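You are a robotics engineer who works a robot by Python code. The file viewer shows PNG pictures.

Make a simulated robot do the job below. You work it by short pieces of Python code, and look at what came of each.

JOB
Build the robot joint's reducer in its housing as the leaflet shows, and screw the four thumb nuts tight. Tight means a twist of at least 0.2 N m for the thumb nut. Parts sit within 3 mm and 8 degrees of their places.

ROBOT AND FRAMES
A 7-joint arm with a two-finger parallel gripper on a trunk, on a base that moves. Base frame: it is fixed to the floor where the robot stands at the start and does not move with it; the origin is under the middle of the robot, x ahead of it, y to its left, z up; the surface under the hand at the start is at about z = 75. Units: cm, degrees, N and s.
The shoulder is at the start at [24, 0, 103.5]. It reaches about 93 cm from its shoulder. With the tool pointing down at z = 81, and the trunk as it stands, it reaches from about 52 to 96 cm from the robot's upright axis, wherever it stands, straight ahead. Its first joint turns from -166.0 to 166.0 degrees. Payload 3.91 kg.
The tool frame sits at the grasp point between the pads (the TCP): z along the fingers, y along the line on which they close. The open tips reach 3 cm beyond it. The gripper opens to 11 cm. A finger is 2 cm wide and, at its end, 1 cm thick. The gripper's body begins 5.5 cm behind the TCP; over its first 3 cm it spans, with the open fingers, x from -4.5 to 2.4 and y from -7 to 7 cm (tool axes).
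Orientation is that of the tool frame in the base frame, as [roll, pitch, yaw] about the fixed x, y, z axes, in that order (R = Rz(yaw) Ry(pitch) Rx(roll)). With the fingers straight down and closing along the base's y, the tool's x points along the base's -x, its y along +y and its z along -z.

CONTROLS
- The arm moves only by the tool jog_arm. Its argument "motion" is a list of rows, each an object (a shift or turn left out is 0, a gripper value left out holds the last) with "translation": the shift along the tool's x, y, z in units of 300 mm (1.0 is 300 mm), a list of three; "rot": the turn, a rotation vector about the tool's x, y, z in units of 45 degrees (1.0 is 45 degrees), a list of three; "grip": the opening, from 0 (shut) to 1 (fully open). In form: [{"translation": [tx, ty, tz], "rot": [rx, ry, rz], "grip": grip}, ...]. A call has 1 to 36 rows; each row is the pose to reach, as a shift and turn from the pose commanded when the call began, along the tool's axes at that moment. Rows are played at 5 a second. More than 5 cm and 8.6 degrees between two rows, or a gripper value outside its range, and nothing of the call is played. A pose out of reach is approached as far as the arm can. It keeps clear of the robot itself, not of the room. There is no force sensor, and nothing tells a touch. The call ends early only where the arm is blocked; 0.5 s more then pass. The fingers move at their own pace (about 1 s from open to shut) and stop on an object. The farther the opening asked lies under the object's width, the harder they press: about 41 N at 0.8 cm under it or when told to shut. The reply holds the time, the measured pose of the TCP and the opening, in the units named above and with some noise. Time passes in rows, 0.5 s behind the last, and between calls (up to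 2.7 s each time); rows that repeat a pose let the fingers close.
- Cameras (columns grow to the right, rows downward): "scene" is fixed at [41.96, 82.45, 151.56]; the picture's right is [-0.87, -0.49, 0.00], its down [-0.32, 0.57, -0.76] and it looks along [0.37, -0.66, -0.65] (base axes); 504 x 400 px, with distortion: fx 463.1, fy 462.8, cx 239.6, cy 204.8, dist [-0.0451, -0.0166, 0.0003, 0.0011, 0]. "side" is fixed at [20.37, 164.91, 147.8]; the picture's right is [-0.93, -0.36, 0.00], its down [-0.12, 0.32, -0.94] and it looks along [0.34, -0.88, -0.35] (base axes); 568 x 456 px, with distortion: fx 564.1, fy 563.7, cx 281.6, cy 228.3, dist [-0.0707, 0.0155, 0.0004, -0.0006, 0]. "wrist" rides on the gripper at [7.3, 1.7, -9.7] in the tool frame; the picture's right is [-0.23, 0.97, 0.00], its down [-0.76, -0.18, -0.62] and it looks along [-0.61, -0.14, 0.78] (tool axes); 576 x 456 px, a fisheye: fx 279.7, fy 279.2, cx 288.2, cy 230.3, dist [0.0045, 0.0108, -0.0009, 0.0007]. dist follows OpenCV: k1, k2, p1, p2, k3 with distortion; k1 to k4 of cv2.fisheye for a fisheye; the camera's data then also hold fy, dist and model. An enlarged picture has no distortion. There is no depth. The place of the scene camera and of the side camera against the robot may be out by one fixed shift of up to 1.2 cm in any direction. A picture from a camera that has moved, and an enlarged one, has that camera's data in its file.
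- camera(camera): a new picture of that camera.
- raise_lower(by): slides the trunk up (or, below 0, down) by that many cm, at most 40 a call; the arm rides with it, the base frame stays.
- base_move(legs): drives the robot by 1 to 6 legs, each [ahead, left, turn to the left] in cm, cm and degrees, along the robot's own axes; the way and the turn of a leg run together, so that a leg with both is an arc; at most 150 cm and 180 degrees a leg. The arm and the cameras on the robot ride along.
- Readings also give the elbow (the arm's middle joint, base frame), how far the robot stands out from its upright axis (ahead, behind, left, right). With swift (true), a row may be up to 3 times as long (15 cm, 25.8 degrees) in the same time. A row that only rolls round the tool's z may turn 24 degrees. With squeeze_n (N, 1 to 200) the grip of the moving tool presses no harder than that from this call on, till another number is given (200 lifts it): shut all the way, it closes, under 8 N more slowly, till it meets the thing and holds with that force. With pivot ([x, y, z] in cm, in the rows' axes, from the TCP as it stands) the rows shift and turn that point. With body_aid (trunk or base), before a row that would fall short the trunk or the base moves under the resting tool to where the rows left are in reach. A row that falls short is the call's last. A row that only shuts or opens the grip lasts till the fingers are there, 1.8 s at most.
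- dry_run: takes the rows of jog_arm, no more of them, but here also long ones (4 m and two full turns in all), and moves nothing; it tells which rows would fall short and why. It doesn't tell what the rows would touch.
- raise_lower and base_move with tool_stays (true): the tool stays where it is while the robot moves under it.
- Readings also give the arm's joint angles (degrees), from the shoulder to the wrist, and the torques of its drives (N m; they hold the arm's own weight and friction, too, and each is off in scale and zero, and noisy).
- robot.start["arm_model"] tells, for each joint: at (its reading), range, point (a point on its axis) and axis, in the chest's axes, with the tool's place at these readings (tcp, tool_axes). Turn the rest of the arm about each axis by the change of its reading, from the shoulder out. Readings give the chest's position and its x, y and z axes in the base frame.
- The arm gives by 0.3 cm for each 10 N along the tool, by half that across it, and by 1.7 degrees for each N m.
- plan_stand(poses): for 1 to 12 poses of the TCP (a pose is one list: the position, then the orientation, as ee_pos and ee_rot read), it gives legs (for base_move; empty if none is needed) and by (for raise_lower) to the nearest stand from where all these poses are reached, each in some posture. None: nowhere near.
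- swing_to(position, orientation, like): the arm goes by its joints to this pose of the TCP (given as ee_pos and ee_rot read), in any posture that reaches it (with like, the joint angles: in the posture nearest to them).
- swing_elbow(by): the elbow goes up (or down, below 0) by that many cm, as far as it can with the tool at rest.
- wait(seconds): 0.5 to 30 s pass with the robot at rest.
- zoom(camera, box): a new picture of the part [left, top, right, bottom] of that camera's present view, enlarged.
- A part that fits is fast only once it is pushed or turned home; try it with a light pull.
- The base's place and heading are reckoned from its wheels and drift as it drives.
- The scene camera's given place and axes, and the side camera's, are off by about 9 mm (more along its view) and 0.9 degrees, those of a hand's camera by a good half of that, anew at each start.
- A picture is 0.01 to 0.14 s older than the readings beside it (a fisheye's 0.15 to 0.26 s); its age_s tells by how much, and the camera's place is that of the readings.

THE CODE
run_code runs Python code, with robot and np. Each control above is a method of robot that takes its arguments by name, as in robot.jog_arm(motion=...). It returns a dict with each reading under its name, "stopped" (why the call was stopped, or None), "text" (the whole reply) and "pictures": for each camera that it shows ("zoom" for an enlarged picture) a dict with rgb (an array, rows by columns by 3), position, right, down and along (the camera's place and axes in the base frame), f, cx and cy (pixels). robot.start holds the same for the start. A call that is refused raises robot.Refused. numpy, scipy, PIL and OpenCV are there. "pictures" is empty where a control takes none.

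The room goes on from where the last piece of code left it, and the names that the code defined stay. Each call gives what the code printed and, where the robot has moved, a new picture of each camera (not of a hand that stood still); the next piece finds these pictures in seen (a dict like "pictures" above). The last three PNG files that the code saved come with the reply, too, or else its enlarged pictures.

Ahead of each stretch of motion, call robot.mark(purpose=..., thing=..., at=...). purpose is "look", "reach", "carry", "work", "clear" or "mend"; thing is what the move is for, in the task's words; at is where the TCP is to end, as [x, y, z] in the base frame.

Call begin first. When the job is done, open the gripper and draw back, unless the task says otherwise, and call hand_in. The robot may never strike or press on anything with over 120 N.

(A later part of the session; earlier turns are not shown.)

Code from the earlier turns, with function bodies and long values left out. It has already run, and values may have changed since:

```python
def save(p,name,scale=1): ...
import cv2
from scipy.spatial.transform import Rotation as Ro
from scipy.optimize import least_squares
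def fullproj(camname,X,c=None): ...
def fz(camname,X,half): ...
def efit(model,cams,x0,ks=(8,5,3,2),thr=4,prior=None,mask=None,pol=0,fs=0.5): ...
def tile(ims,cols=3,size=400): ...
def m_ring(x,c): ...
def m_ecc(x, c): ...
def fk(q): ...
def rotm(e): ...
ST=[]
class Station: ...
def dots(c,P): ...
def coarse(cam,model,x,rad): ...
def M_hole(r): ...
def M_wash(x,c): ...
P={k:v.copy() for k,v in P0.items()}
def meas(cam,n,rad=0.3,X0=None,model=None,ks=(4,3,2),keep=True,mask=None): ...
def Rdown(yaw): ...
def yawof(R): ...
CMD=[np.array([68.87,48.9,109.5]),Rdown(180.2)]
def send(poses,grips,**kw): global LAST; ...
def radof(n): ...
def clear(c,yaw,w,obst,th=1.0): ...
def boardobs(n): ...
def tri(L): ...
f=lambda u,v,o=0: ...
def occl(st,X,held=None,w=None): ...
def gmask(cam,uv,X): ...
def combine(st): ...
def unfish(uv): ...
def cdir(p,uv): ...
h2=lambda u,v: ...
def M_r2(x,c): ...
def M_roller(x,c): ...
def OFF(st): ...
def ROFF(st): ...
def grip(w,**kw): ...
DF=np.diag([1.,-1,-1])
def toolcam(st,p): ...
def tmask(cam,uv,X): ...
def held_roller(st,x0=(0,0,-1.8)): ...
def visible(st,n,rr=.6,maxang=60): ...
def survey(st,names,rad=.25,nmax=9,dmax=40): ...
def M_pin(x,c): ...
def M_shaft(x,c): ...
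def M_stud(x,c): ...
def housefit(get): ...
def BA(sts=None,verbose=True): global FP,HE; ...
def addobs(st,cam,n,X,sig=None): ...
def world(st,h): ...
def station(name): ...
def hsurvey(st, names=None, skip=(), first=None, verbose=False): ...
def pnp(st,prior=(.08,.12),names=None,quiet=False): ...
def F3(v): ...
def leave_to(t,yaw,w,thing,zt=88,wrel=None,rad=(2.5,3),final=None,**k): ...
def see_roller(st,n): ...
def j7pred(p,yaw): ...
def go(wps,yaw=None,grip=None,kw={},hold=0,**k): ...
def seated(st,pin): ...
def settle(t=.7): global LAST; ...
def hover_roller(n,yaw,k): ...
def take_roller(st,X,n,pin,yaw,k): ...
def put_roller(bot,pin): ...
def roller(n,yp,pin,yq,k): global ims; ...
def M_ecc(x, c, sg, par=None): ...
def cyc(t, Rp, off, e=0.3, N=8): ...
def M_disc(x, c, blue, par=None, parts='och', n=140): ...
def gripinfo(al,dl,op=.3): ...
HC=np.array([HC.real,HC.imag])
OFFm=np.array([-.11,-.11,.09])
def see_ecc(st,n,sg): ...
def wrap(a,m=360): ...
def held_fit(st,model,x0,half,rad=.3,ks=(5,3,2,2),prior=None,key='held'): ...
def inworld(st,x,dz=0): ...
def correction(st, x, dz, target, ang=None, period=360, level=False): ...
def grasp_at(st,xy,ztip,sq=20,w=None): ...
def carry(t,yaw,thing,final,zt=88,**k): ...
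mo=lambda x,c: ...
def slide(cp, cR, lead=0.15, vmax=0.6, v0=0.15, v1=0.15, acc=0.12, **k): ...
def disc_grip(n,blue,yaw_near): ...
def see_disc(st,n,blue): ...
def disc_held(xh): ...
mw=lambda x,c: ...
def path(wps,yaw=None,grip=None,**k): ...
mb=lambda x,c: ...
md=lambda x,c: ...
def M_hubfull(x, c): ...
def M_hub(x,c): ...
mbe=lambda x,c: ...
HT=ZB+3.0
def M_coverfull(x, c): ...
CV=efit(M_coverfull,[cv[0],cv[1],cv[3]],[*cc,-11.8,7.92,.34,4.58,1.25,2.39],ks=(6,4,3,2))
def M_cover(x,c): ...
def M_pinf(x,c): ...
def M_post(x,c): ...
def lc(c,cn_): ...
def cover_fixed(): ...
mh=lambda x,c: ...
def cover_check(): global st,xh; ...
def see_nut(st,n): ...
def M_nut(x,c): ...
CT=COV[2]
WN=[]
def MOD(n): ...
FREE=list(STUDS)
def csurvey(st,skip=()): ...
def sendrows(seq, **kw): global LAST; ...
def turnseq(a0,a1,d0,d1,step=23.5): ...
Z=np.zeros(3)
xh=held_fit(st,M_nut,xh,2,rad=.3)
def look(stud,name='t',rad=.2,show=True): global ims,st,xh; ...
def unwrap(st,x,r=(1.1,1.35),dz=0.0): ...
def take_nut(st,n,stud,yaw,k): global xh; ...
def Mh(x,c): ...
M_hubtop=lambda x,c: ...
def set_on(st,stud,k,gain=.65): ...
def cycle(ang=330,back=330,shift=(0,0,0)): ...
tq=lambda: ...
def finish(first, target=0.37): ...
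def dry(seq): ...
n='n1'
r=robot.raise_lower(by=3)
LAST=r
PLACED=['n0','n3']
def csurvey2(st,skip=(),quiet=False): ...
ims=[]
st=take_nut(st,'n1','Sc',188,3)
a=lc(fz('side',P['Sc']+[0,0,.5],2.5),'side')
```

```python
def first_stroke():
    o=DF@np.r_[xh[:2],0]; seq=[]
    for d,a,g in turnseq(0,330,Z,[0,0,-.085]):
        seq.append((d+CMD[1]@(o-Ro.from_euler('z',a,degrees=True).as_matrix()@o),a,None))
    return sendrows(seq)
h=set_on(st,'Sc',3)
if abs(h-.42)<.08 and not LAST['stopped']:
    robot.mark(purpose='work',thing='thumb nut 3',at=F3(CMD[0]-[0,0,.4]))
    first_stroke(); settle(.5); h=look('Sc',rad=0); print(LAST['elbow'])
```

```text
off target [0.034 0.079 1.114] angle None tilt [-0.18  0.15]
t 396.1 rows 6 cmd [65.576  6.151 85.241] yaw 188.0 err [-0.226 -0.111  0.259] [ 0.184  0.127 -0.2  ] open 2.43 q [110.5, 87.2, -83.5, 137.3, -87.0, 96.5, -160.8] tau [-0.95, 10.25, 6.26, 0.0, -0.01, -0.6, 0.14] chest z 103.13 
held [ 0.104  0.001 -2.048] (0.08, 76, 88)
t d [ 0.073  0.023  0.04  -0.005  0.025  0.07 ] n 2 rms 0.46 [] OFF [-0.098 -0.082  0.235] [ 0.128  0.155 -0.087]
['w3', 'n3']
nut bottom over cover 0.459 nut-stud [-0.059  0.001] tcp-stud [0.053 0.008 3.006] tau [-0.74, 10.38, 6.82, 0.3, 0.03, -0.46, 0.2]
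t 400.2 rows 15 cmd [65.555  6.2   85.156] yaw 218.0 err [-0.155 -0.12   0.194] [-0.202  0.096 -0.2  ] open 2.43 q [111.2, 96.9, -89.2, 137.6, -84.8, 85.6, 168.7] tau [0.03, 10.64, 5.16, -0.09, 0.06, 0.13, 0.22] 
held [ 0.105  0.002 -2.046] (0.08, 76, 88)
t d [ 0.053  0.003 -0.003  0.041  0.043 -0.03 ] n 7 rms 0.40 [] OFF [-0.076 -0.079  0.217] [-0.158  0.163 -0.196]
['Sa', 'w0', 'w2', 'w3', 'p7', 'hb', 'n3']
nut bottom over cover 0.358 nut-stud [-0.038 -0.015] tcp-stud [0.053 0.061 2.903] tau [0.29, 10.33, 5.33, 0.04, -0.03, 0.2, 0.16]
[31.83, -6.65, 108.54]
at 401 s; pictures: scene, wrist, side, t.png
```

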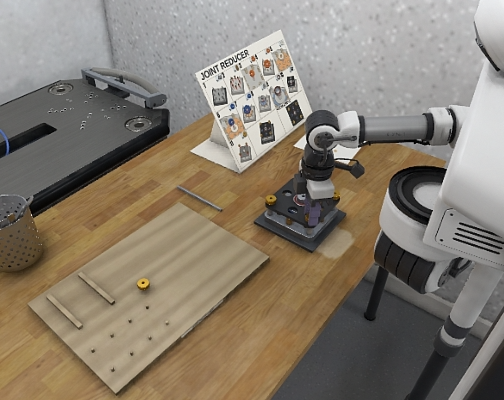

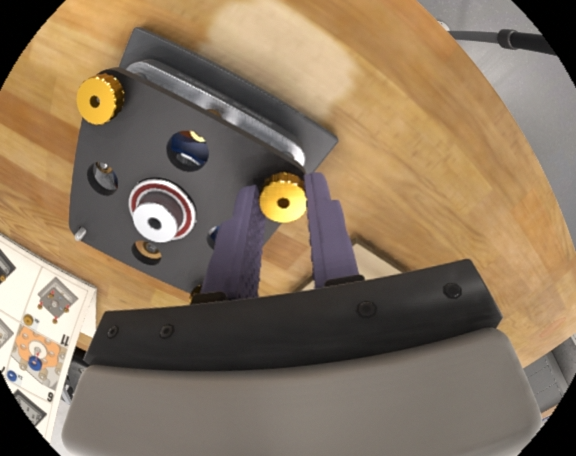

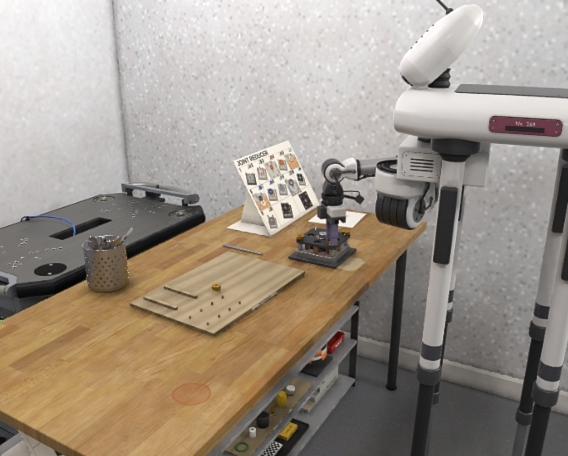

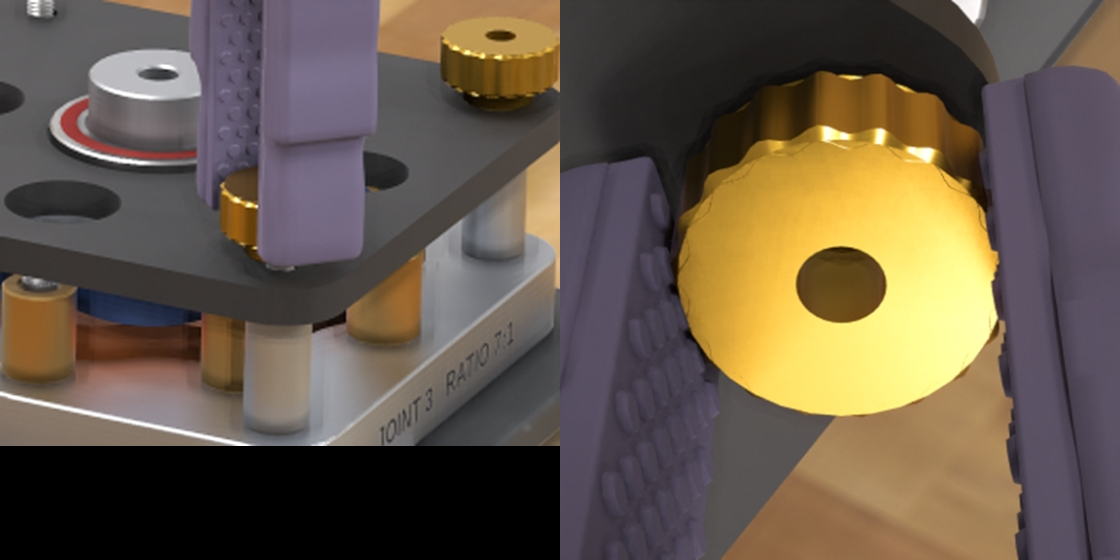

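```python
for k in range(3):
    cycle(shift=(-.07,-.06,.11) if k==0 else (0,0,0)); print(LAST['elbow'])
    if LAST['stopped'] or abs(tq())>.15: break
if not LAST['stopped']:
    settle(.5); h=look('Sc')
```

```text
t 408.6 rows 32 cmd [65.485  6.14  85.174] yaw 218.0 err [-0.115 -0.02   0.096] [ 0.061 -0.079 -0.2  ] open 2.42 q [111.4, 97.1, -89.7, 137.7, -85.0, 84.9, 168.4] tau [0.92, 11.92, 6.53, -0.34, -0.06, 0.84, 0.21] 
[31.48, -6.65, 108.52]
t 416.7 rows 32 cmd [65.485  6.14  85.082] yaw 218.0 err [-0.125 -0.03   0.158] [ 0.14  -0.017  0.   ] open 2.42 q [111.5, 96.4, -89.5, 137.7, -85.3, 85.6, 168.4] tau [0.96, 11.34, 6.42, -0.53, -0.06, 0.85, 0.19] 
[31.6, -6.66, 108.02]
t 425.1 rows 32 cmd [65.485  6.14  84.991] yaw 218.0 err [-0.025 -0.23   0.009] [0.079 0.062 0.1  ] open 2.42 q [111.2, 94.1, -90.6, 137.7, -87.6, 86.7, 168.5] tau [0.63, 12.27, 9.73, 0.21, -0.05, 0.05, 0.11] 
[31.59, -7.0, 107.78]
held [ 0.04   0.001 -1.94 ] (0.09, 76, 88)
t d [-0.002  0.107 -0.017 -0.002  0.07   0.005] n 7 rms 0.49 [] OFF [-0.048 -0.074 -0.004] [0.031 0.197 0.121]
['Sa', 'w0', 'w2', 'w3', 'p7', 'hb', 'n3']
nut bottom over cover 0.077 nut-stud [-0.031 -0.018] tcp-stud [0.012 0.005 2.517] tau [0.04, 11.58, 9.37, -0.14, -0.09, 0.04, 0.08]
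at 426 s; pictures: scene, wrist, side, t.png
```

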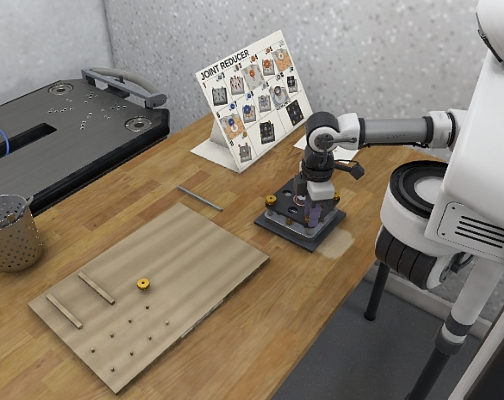

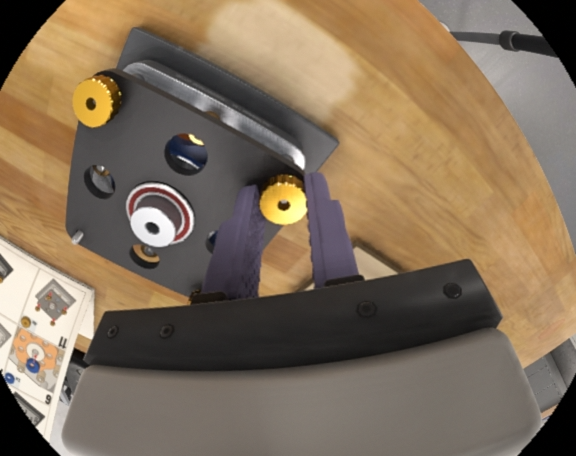

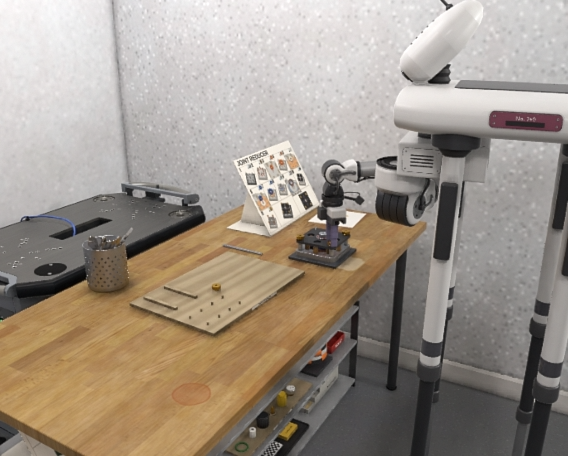

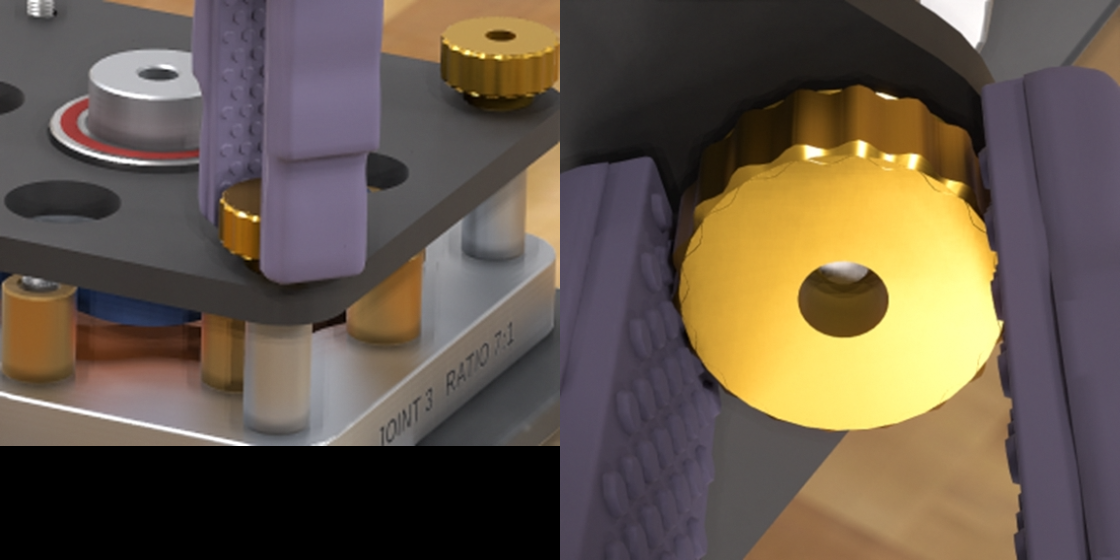

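```python
def finish(first,target=.36,shift=(0,0,0)):
    p_=np.array(shift,float)
    seq=[(Z,0,3.4)]+turnseq(0,-330,Z,p_)+[(p_,-330,0.)]+turnseq(-330,first-330,p_,p_+[0,0,-.06],step=17.5)
    sendrows(seq,squeeze_n=200); a=first; T=[(a,round(tq(),2))]
    while tq()<target and a<330 and not LAST['stopped']:
        s_=float(min(330-a,np.clip((target+.05-tq())/.003,20,90)))
        if 330-a-s_<15: s_=330-a
        sendrows(turnseq(0,s_,Z,Z,step=15)); a+=s_; T.append((a,round(tq(),2)))
    print(T,LAST['elbow'],LAST['chest position']); return T
T=finish(262,shift=(0,0,.05))
```

```text
t 434.3 rows 32 cmd [65.485  6.14  84.981] yaw 286.0 err [-0.125 -0.12   0.149] [ 0.096  0.028 -0.   ] open 2.4 q [111.2, 91.9, -90.8, 137.7, -89.2, 88.0, 100.6] tau [0.05, 10.53, 6.28, 0.01, -0.07, 0.18, 0.2] 
t 435.7 rows 5 cmd [65.485  6.14  84.981] yaw 218.0 err [-0.115 -0.12   0.189] [-0.157 -0.124  0.7  ] open 2.45 q [111.2, 92.9, -91.0, 137.9, -89.0, 87.1, 168.1] tau [0.91, 11.25, 7.25, 0.34, 0.07, 0.14, 0.49] 
[(262, 0.06), (330, 0.34)] [31.63, -6.84, 107.2] [31.31, 27.88, 105.66]
at 436 s; pictures: scene, wrist, side
```

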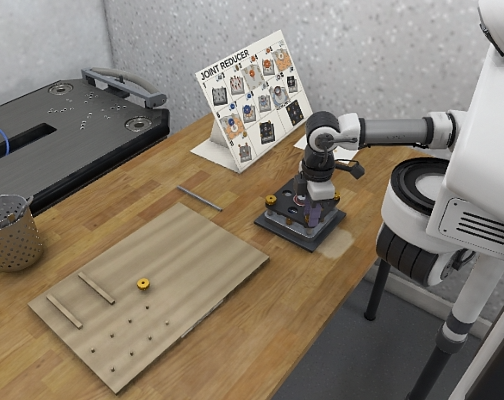

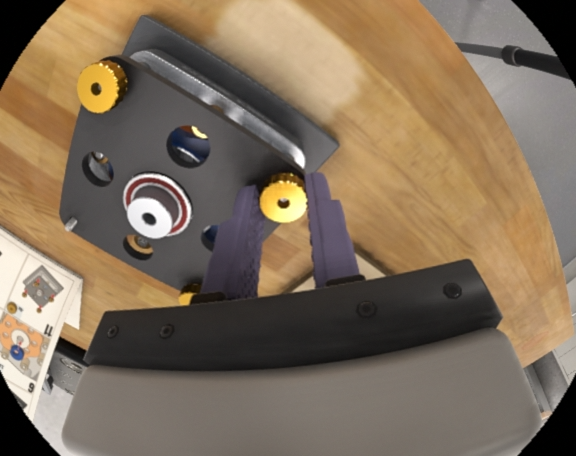

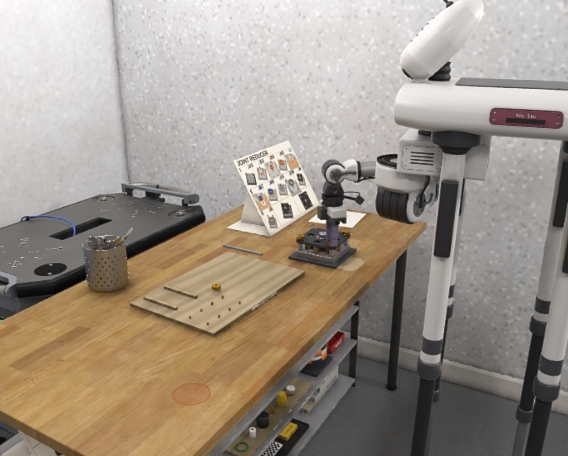

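```python
FREE.remove('Sc'); P['n1']=P['Sc']+[-.005,-.005,.51]; PLACED.append('n1'); ims=[]
n='n2'; t=P[n]+[0,0,3.7]-OFFm
leave_to(t,30,3.5,('thumb nut 3','thumb nut 4'),zt=88.5,final=P[n]+[0,0,2.0],yspan=(.08,.95),v0=.5)
if not LAST['stopped']:
    settle(.6); st=station('h'+n); X=see_nut(st,n); save(tile(ims,2,500),'t.png')
```

```text
t 436.5 rows 1 cmd [65.485  6.14  84.981] yaw 218.0 err [-0.115 -0.12   0.189] [-0.219 -0.045  0.2  ] open 3.5 q [111.2, 92.9, -91.0, 137.9, -89.0, 87.1, 168.6] tau [0.22, 10.71, 7.27, 0.11, -0.05, 0.13, 0.18] chest z 105.66 
t 443.4 rows 33 cmd [90.359 37.248 81.319] yaw 30.0 err [-0.179 -0.148  0.071] [-0.087 -0.05   0.   ] open 3.5 q [41.4, 89.3, -94.3, 103.9, -91.7, 86.1, 32.8] tau [0.39, 14.79, 9.13, 1.02, -0.11, 0.06, 0.19] chest z 105.17 
n2 seen - map [ 0.029 -0.029  0.01 ] (0.12, 86, 88)
at 444 s; pictures: scene, wrist, side, t.png
```

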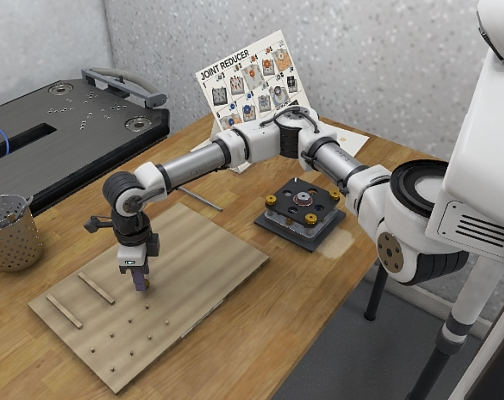

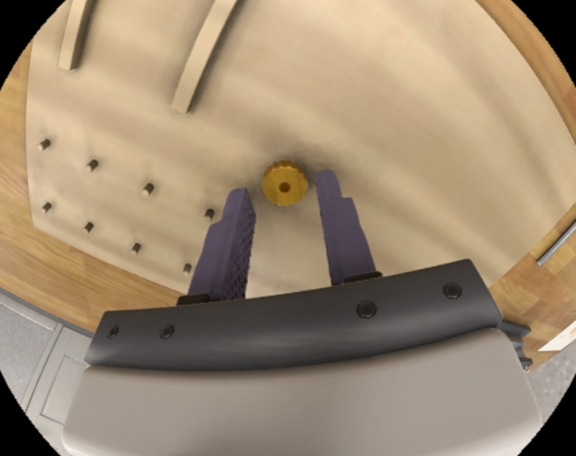

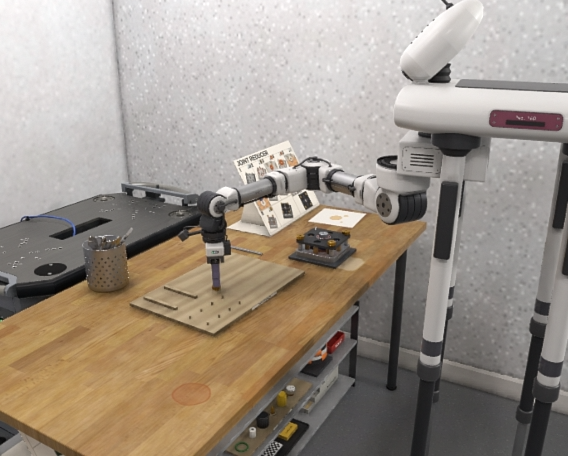

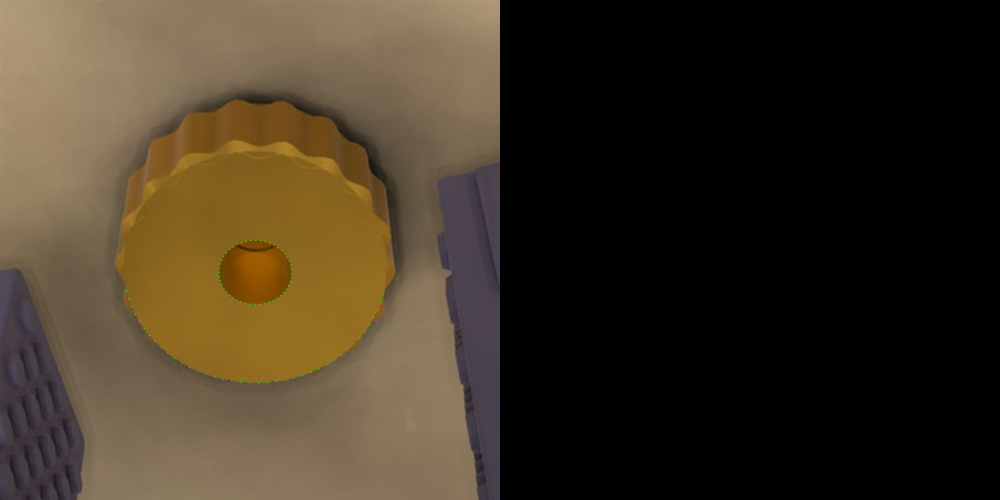

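```python
def tri2(uv1,uv2):
    f=lambda X: np.r_[fullproj('scene',X)[0]-uv1,fullproj('side',X)[0]-uv2]
    s=least_squares(f,[90,-20,85.]); return s.x,np.abs(s.fun).max()
Q=[]
for a_,b_ in [((239,172),(269,235)),((314,113),(318,199)),((195,75),(233,158)),((281,29),(294,140))]:
    X,e=tri2(np.array(a_),np.array(b_)); Q.append(X); print(X,round(e,1))
Q=np.array(Q); u,v=np.meshgrid(np.linspace(0,1,40),np.linspace(0,1,40)); u=u[...,None]; v=v[...,None]
S=(Q[0]*(1-u)+Q[1]*u)*(1-v)+(Q[2]*(1-u)+Q[3]*u)*v; S=S.reshape(-1,3)
for z in (76,82,88,92,96): 
    m=abs(S[:,2]-z)<1.5; print(z,np.hypot(*(S[m,:2]-P['Sa'][:2]).T).min() if m.any() else None)
```

```text
[93.271 -9.979 75.723] 0.3
[ 85.568 -45.494  79.748] 1.7
[105.37   -8.232 103.199] 1.3
[ 99.523 -49.479 102.996] 3.0
76 18.74822376469925
82 20.823706712049965
88 23.324625361632226
92 25.018895633293397
96 26.83398984968971
at 444 s; pictures: none, as the robot has not moved
```

```python
ims=[]
st=take_nut(st,'n2','Sa',171,4); save(tile(ims,4,280),'t.png')
a=lc(fz('side',P['Sa']+[0,0,.5],2.5),'side'); save(a.p,'a.png')
```

```text
n2 seen - map [ 0.029 -0.029  0.011] (0.13, 86, 88)
down [ 0.078  0.    -1.633]
t 445.9 rows 6 cmd [90.436 37.248 79.686] yaw 30.0 err [-0.016 -0.118  0.114] [-0.087 -0.05   0.   ] open 2.44 q [41.1, 88.2, -95.7, 103.3, -93.0, 84.9, 32.6] tau [0.54, 14.9, 9.21, 0.62, -0.06, 0.13, 0.15] chest z 105.17 
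held [-0.076 -0.002 -2.076] (0.11, 75, 88)
t 452.0 rows 28 cmd [74.791 -6.572 86.396] yaw 171.0 err [-0.151 -0.228  0.064] [-0.115 -0.083 -0.4  ] open 2.42 q [100.0, 85.4, -86.0, 108.0, -93.2, 95.3, -162.9] tau [0.23, 14.52, 9.05, 1.04, -0.08, 0.08, 0.14] chest z 106.5 
held [-0.092  0.003 -2.092] (0.07, 75, 88)
w0 [ 0.002 -0.006  0.   ] (0.57, 35, 48)
w1 [-0.002  0.01   0.   ] (0.74, 35, 48)
w3 [-0.024 -0.014  0.   ] (0.58, 28, 48)
p1 [-0.002  0.006  0.   ] (0.91, 24, 48)
p5 [0.002 0.001 0.   ] (0.25, 48, 48)
p7 [0.003 0.003 0.   ] (0.23, 47, 48)
hb [ 0.016 -0.004  0.   ] (0.2, 79, 80)
n0 [-0.01  -0.007  0.   ] (0.06, 88, 88)
oSa d [-0.045  0.033 -0.034 -0.013  0.01   0.04 ] n 8 rms 0.50 [] OFF [-0.105 -0.12   0.032] [-0.089 -0.034 -0.297]
['w0', 'w1', 'w3', 'p1', 'p5', 'p7', 'hb', 'n0']
off target [-0.019 -0.004  0.366] angle None tilt [ 0.033 -0.089]
at 453 s; pictures: scene, wrist, side, t.png, a.png
```

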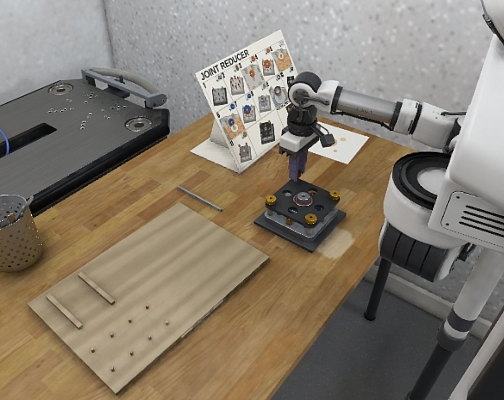

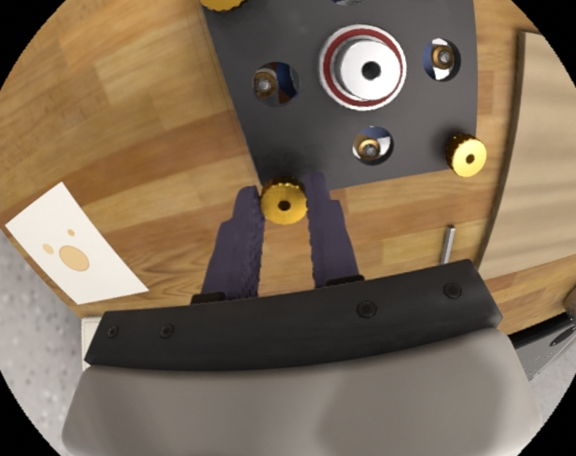

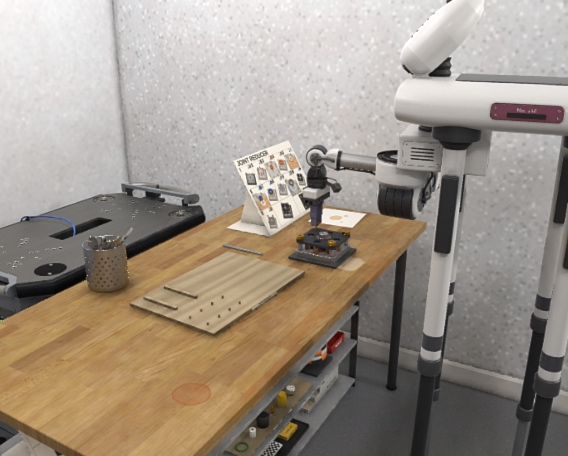

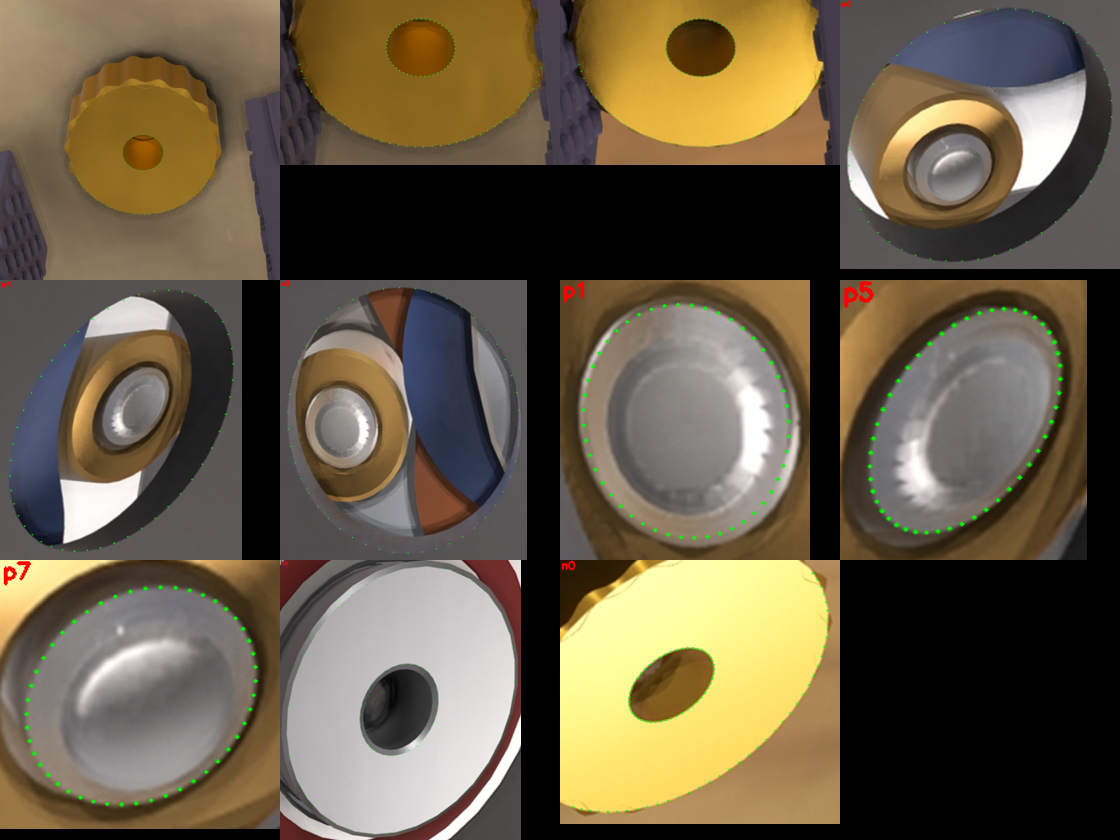

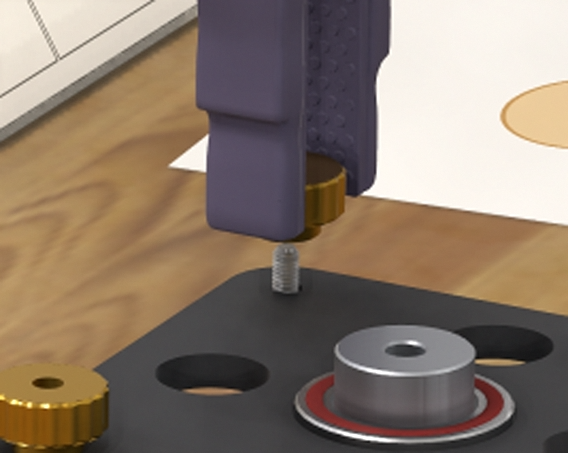

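```python
h=set_on(st,'Sa',4)
if abs(h-.42)<.08 and not LAST['stopped']:
    robot.mark(purpose='work',thing='thumb nut 4',at=F3(CMD[0]-[0,0,.4]))
    first_stroke(); settle(.5); h=look('Sa',rad=0); print(LAST['elbow'])
    if abs(h-.34)<.06 and not LAST['stopped']:
        X,_=inworld(st,xh); sh=np.r_[.8*(X-st.tool()[0])[:2],np.clip(OFF(st)[2]-.05,0,.12)]; print('shift',sh)
        for k in range(3):
            cycle(shift=sh if k==0 else (0,0,0))
            if LAST['stopped'] or abs(tq())>.15: break
        if not LAST['stopped']:
            settle(.5); h=look('Sa')
```

```text
off target [-0.019 -0.004  1.036] angle None tilt [ 0.033 -0.089]
t 453.7 rows 5 cmd [74.803 -6.57  85.36 ] yaw 171.0 err [-0.133 -0.15   0.29 ] [-0.016 -0.099 -0.4  ] open 2.42 q [100.1, 84.7, -86.9, 108.0, -94.1, 94.5, -163.0] tau [0.89, 14.01, 8.37, 0.83, -0.3, -0.02, 0.1] chest z 106.5 
held [-0.079  0.001 -2.089] (0.07, 75, 88)
t d [ 0.038  0.037 -0.131 -0.044 -0.023  0.016] n 8 rms 0.37 [] OFF [-0.114 -0.119  0.133] [-0.051 -0.11  -0.243]
['w0', 'w1', 'w3', 'p1', 'p5', 'p7', 'hb', 'n0']
nut bottom over cover 0.434 nut-stud [-0.022  0.007] tcp-stud [-0.107  0.023  3.023] tau [0.67, 14.1, 8.3, 0.84, -0.14, 0.34, 0.13]
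t 457.7 rows 15 cmd [74.807 -6.61  85.275] yaw 201.0 err [-0.047 -0.18   0.145] [-0.223  0.022 -0.2  ] open 2.42 q [99.6, 79.3, -83.3, 107.8, -98.4, 99.6, 166.3] tau [0.48, 12.68, 7.64, 2.48, 0.46, 0.24, 0.17] 
held [-0.073  0.001 -2.081] (0.06, 75, 88)
t d [-0.003  0.053 -0.009 -0.017 -0.029  0.031] n 10 rms 0.63 [] OFF [-0.096 -0.129  0.118] [-0.089  0.078 -0.307]
['w0', 'w1', 'w2', 'w3', 'p3', 'p5', 'p7', 'hb', 'n0', 'n1']
nut bottom over cover 0.342 nut-stud [-0.022 -0.008] tcp-stud [-0.086 -0.028  2.923] tau [0.08, 13.2, 7.24, 1.89, 0.56, 0.63, 0.12]
[38.47, -7.76, 100.58]
shift [0.052 0.018 0.068]
t 466.9 rows 32 cmd [74.86  -6.593 85.251] yaw 201.0 err [-0.15  -0.287  0.069] [-0.036  0.093 -0.3  ] open 2.42 q [99.5, 80.5, -83.6, 107.7, -97.3, 99.0, 166.5] tau [0.26, 14.21, 8.98, 1.26, -0.25, 0.22, 0.13] 
t 475.1 rows 32 cmd [74.86  -6.593 85.159] yaw 201.0 err [-0.12  -0.287  0.051] [-0.058 -0.129 -0.   ] open 2.44 q [99.6, 80.0, -83.8, 107.8, -97.7, 98.9, 166.2] tau [0.32, 14.78, 8.85, 1.27, -0.06, 0.08, 0.25] 
t 482.9 rows 32 cmd [74.86  -6.593 85.067] yaw 201.0 err [-0.02  -0.207  0.143] [-0.093 -0.036 -0.   ] open 2.44 q [99.5, 80.4, -84.0, 107.7, -97.5, 98.7, 166.3] tau [0.4, 13.92, 8.96, 1.29, -0.09, 0.1, 0.11] 
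held [ 0.064 -0.003 -2.042] (0.11, 76, 88)
t d [-0.008  0.011  0.014 -0.009  0.036  0.011] n 10 rms 0.68 [] OFF [-0.037 -0.103  0.028] [-0.107  0.123  0.083]
['w0', 'w1', 'w2', 'w3', 'p3', 'p5', 'p7', 'hb', 'n0', 'n1']
nut bottom over cover 0.084 nut-stud [-0.042 -0.011] tcp-stud [0.026 0.016 2.626] tau [0.55, 14.91, 8.88, 1.36, -0.01, 0.19, 0.08]
at 483 s; pictures: scene, wrist, side, t.png
```

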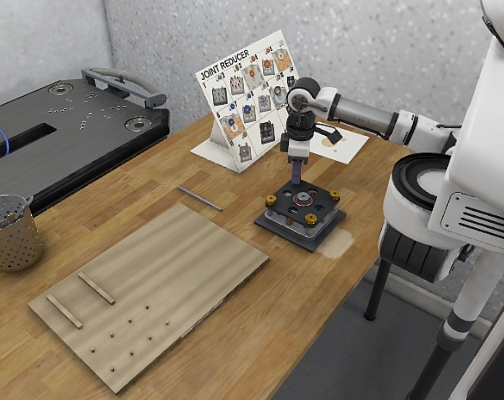

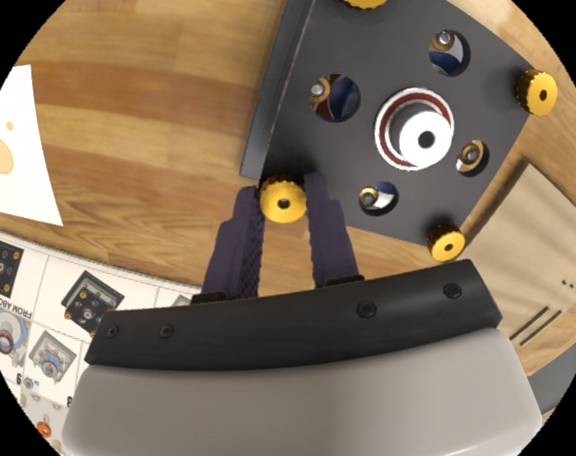

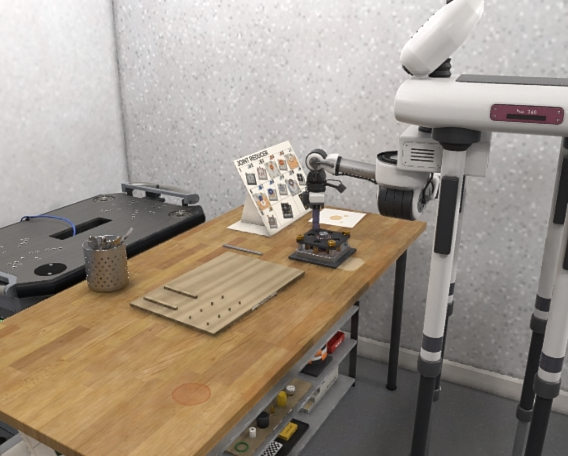

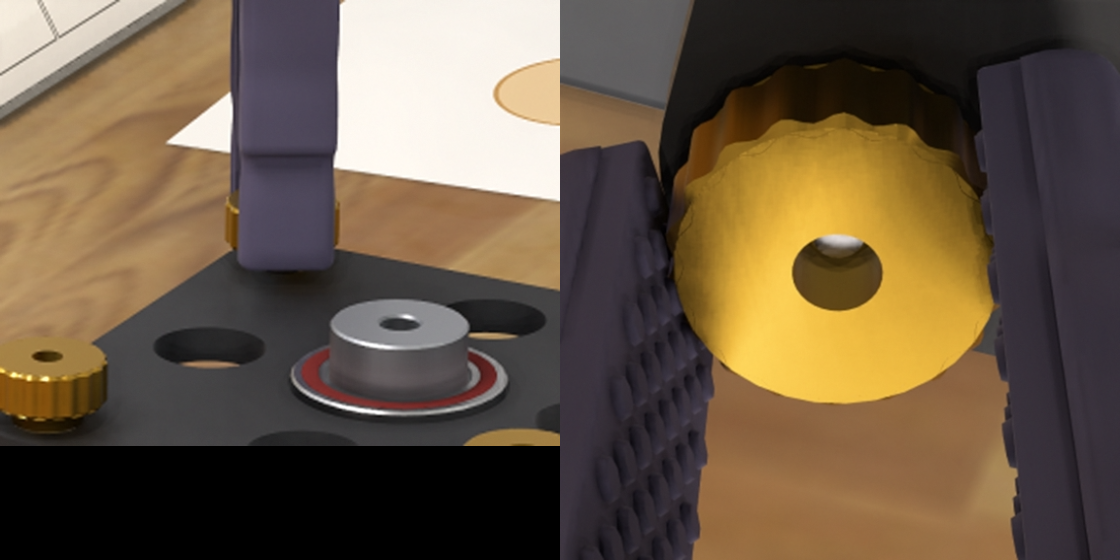

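```python
T=finish(262,shift=(-.03,0,0))
```

```text
t 491.5 rows 32 cmd [74.83  -6.593 85.007] yaw 269.0 err [-0.02  -0.157  0.153] [ 0.096 -0.301  0.6  ] open 2.38 q [99.9, 82.1, -86.0, 107.8, -96.3, 96.0, 97.9] tau [2.05, 14.05, 7.7, 0.75, -0.21, 0.8, 0.65] 
[(262, 0.51)] [38.61, -7.95, 102.02] [31.19, 27.81, 106.84]
at 492 s; pictures: scene, wrist, side
```

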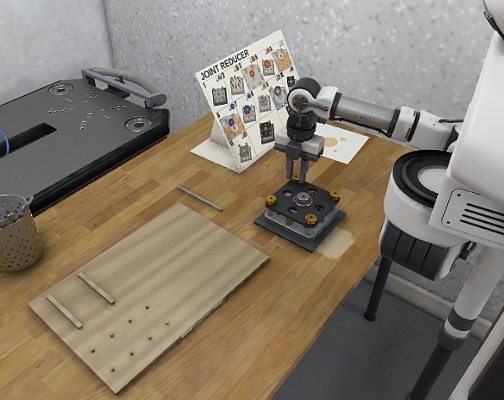

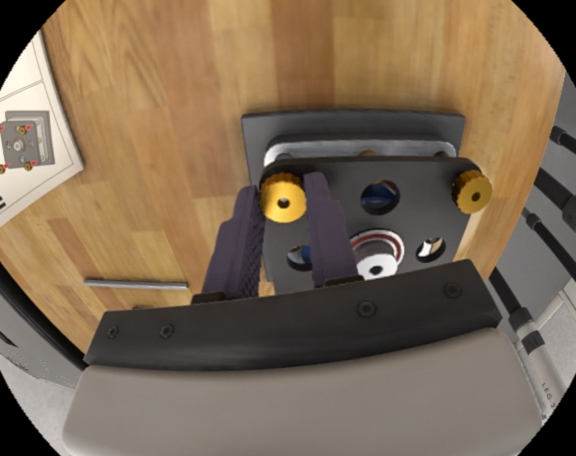

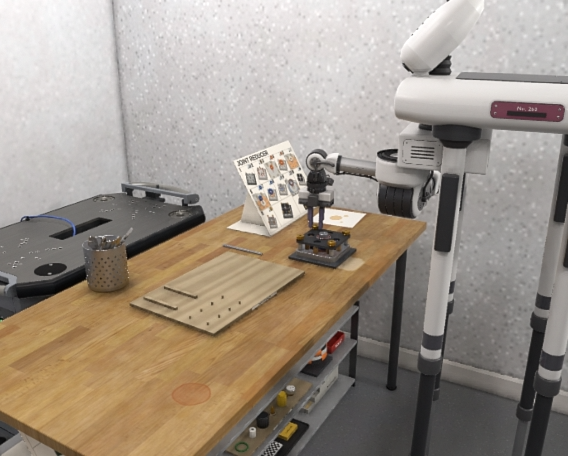

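```python
P['n2']=P['Sa']+[-.005,-.005,.51]
ims=[]
for n in ['n0','n3','n1','n2']:
    cs=[lc(fz(cn_,P[n]-[0,0,.6],2),cn_) for cn_ in ('side','scene')]
    o=[]
    for c in cs:
        m=lambda y,c: M_nut([P[n][0]+y[0]*c.R[0,0],P[n][1]+y[0]*c.R[1,0],P[n][2]+y[1]],c)
        y=efit(m,[c],[0,0],ks=(3,2,2)); o.append((np.round(y,3),efit.q))
    print(n,o)
    c=cs[0]; uv=c.proj(P[n][None]-[0,0,.7])[0].astype(int); ims.append(c.img[max(uv[1]-90,0):uv[1]+90,uv[0]-90:uv[0]+90])
save(tile(ims,4,320),'t.png')
```

```text
n0 [(array([ 0.007, -0.03 ]), (0.19, 81, 88)), (array([ 0.007, -0.045]), (0.11, 87, 88))]
n3 [(array([-0.012, -0.037]), (0.18, 87, 88)), (array([ 0.002, -0.039]), (0.12, 85, 88))]
n1 [(array([-0.002, -0.034]), (0.21, 86, 88)), (array([ 0.005, -0.04 ]), (0.12, 82, 88))]
n2 [(array([ 0.004, -0.036]), (0.24, 72, 88)), (array([ 0.005, -0.048]), (0.14, 79, 88))]
at 492 s; pictures: t.png
```

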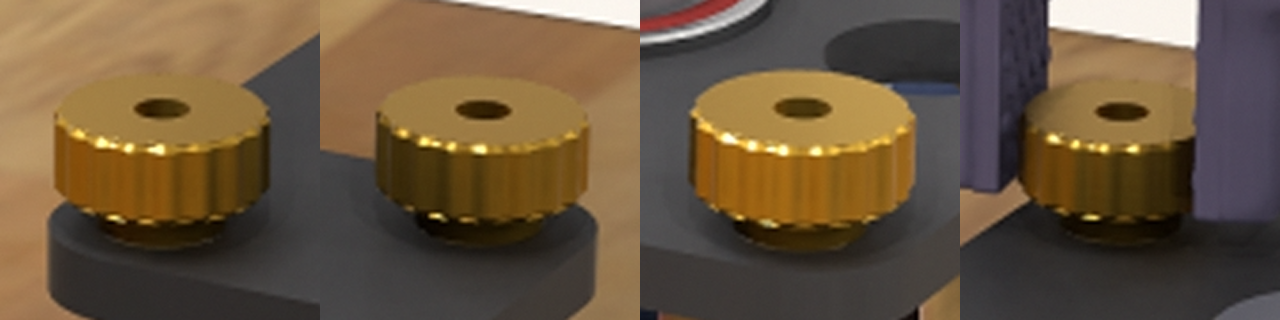

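```python
def kphase(s,n):
    c=s.cam(s.z[n]); x=efit(M_nut,[c],P[n],ks=(3,2),prior=[1,1,.01])
    a0=np.arctan2(c.C[1]-x[1],c.C[0]-x[0]); A=a0+np.radians(np.linspace(-50,50,400)); Rr=np.linspace(1.1,1.5,50)
    X=np.stack([x[0]+Rr[:,None]*np.cos(A),x[1]+Rr[:,None]*np.sin(A),np.full((50,400),x[2])],-1); uv=c.proj(X.reshape(-1,3)).reshape(50,400,2).astype(np.float32)
    im=cv2.remap(s.z[n]['rgb'],uv[...,0],uv[...,1],cv2.INTER_LINEAR).copy()
    for a in np.arange(-720,720,20):
        k=(np.radians(a)-A[0])/(A[1]-A[0])
        if 0<=k<400: cv2.line(im,(int(k),0),(int(k),8),(255,0,0),1)
    cv2.putText(im,'%s %d'%(n,s.r['time_s']),(2,46),0,.4,(0,255,0),1); return im
U=[]
for n in ['n3','n0','n1']:
    L=[s for s in ST if n in s.z and s.r['time_s']>390 and not s.name.startswith('h')]
    print(n,[s.r['time_s'] for s in L]); U+=[kphase(s,n) for s in L]
save(np.vstack(U),'t.png',2)
```

```text
n3 [394.7, 396.6, 400.7, 425.6]
n0 [452.6, 454.3, 458.2, 483.4]
n1 [458.2, 483.4]
at 492 s; pictures: t.png
```

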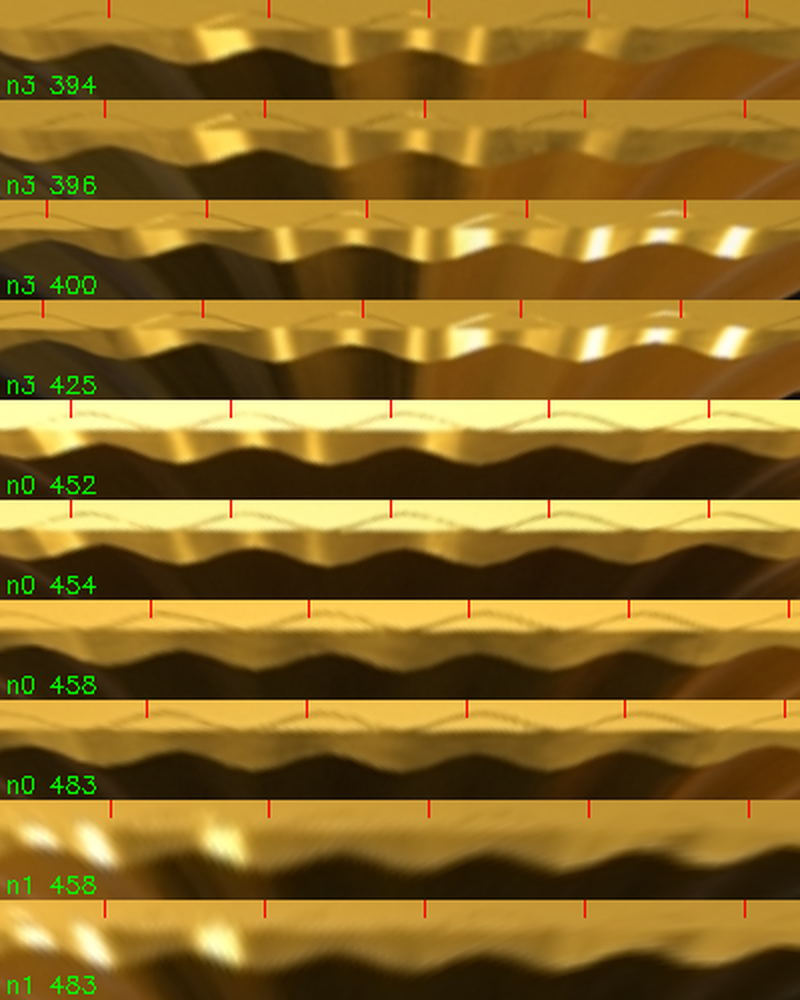

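```python
t=np.array([78,8,99.])
robot.mark(purpose='clear',thing='thumb nut 4',at=F3(t))
grip(4.2)
go([[CMD[0][0],CMD[0][1],93],t],rad=[4],v0=.5,v1=.3,grip=8,gspan=(.4,1))
settle(.5)
a=lc(fz('side',np.r_[HC,79.5],11),'side'); b=lc(fz('scene',np.r_[HC,79.5],12),'scene'); save(a.p,'a.png',1.8); save(b.p,'b.png',2)
s0=robot.start['pictures']['scene']['rgb']; s1=robot.camera(camera='scene')['pictures']['scene']['rgb']; save(np.hstack([s0,s1]),'c.png',1.5)
```

```text
t 492.3 rows 1 cmd [74.83  -6.593 85.007] yaw 269.0 err [-0.08  -0.187 -0.007] [ 0.098 -0.102 -0.   ] open 4.19 q [100.1, 82.0, -86.1, 107.9, -96.4, 96.0, 98.4] tau [0.37, 14.18, 9.03, 1.32, -0.03, 0.07, 0.21] chest z 106.86 
t 494.7 rows 10 cmd [78.  8. 99.] yaw 269.0 err [-0.1  -0.21  0.12] [ 0.1   -0.002 -0.1  ] open 8.02 q [88.8, 100.2, -76.1, 116.9, -74.4, 97.5, 121.6] tau [0.21, 12.79, 8.35, -1.37, 0.02, 0.21, 0.15] chest z 106.86
at 495 s; pictures: scene, wrist, side, a.png, b.png, c.png
```

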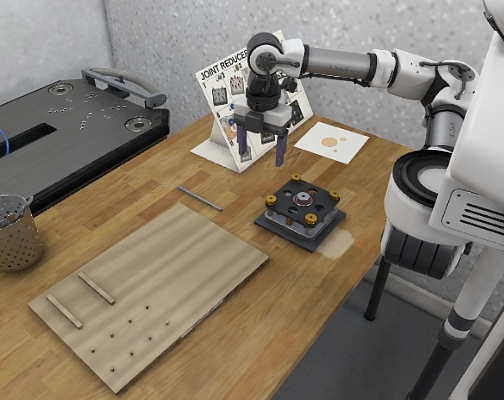

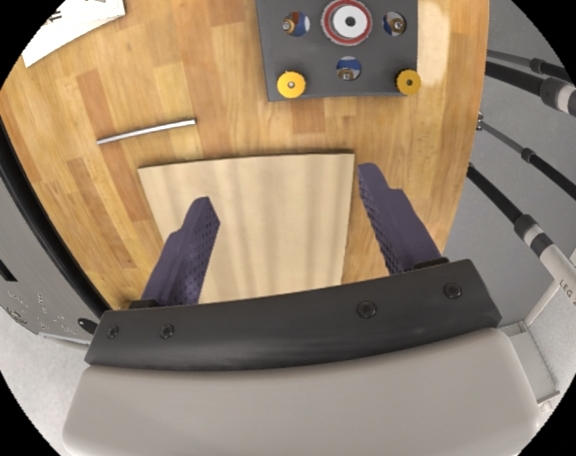

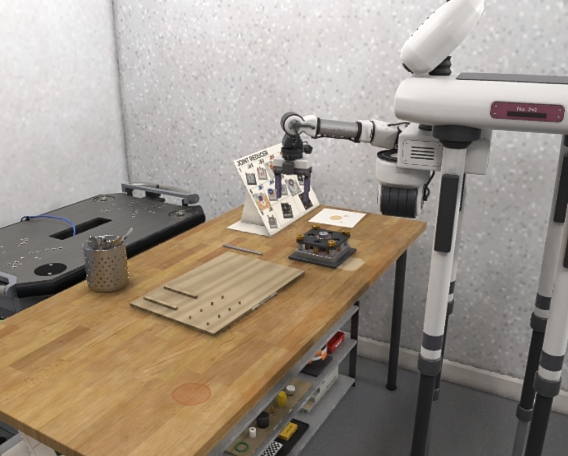

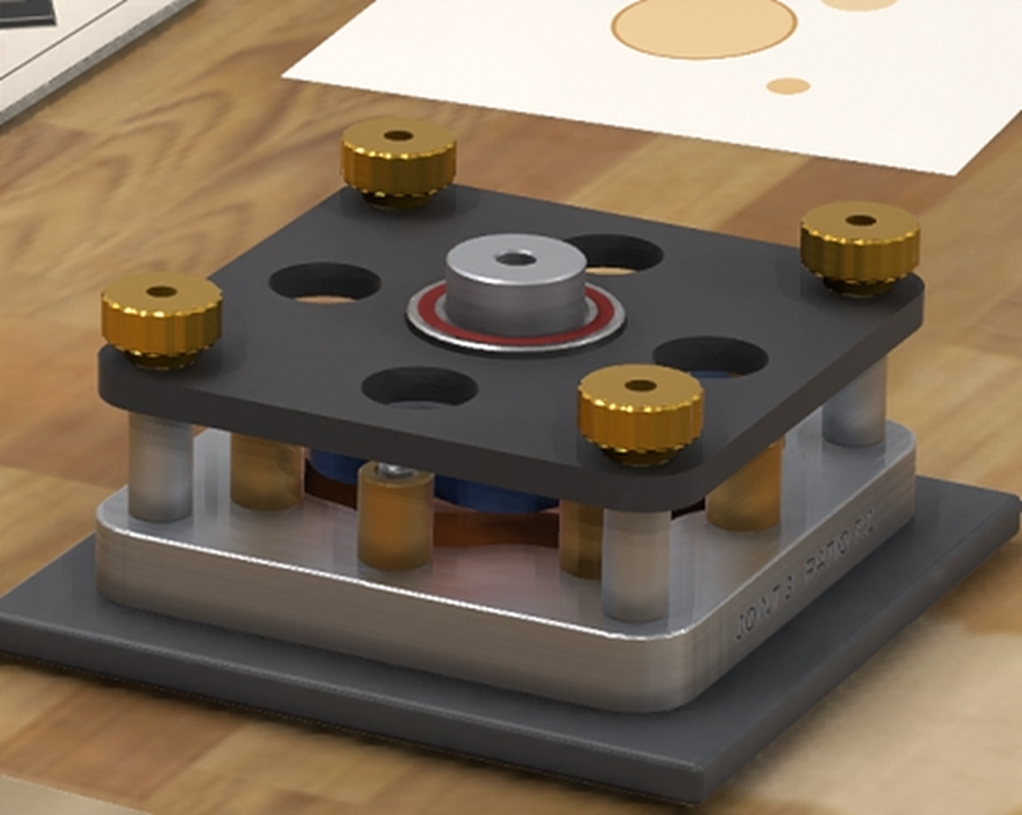

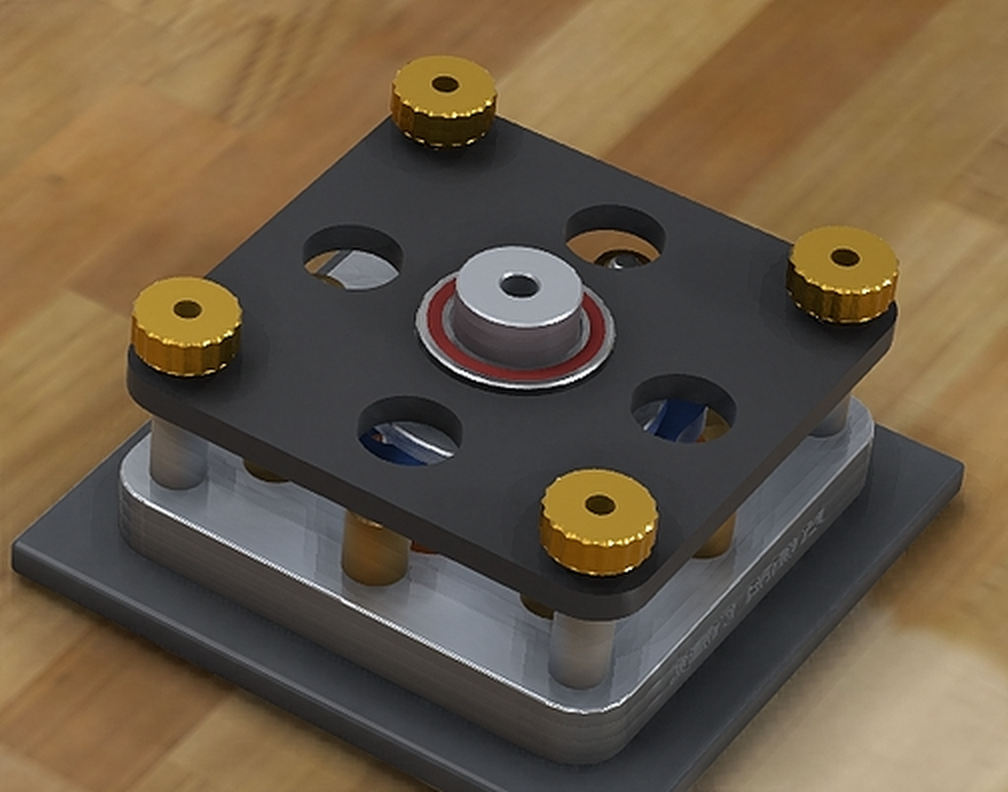

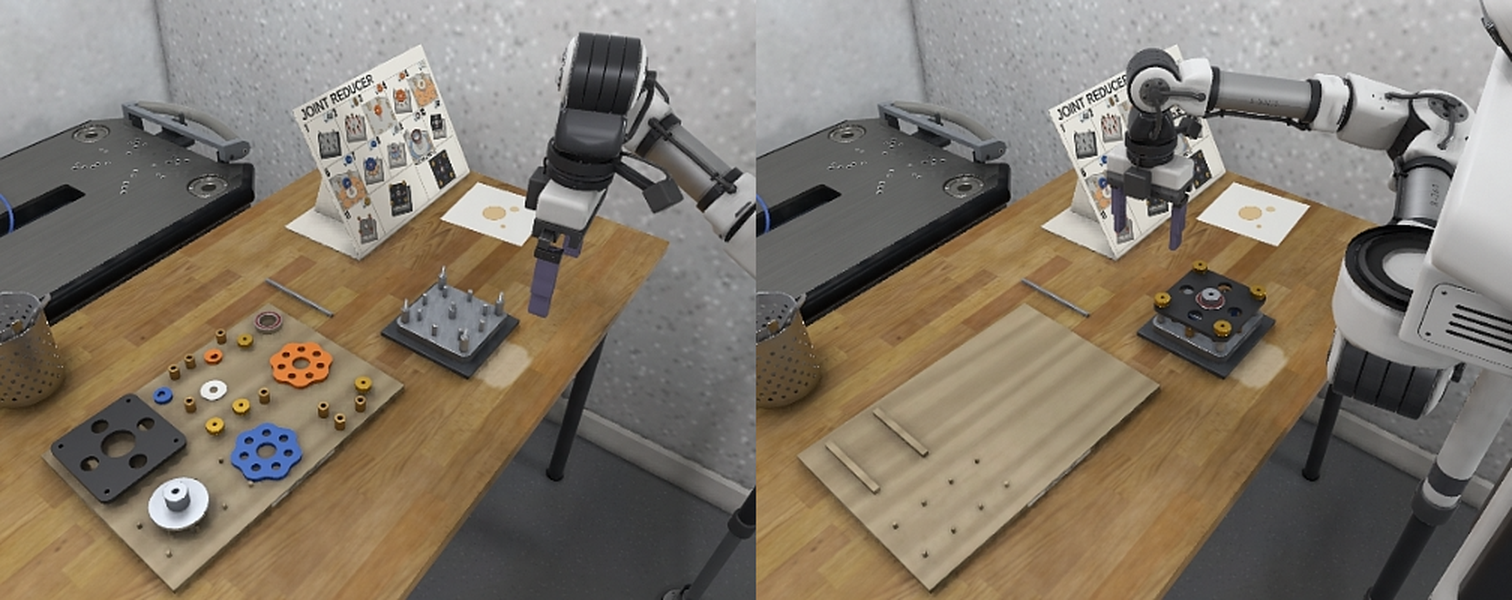

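Request:
hand_in()

```text
Handed in.
```

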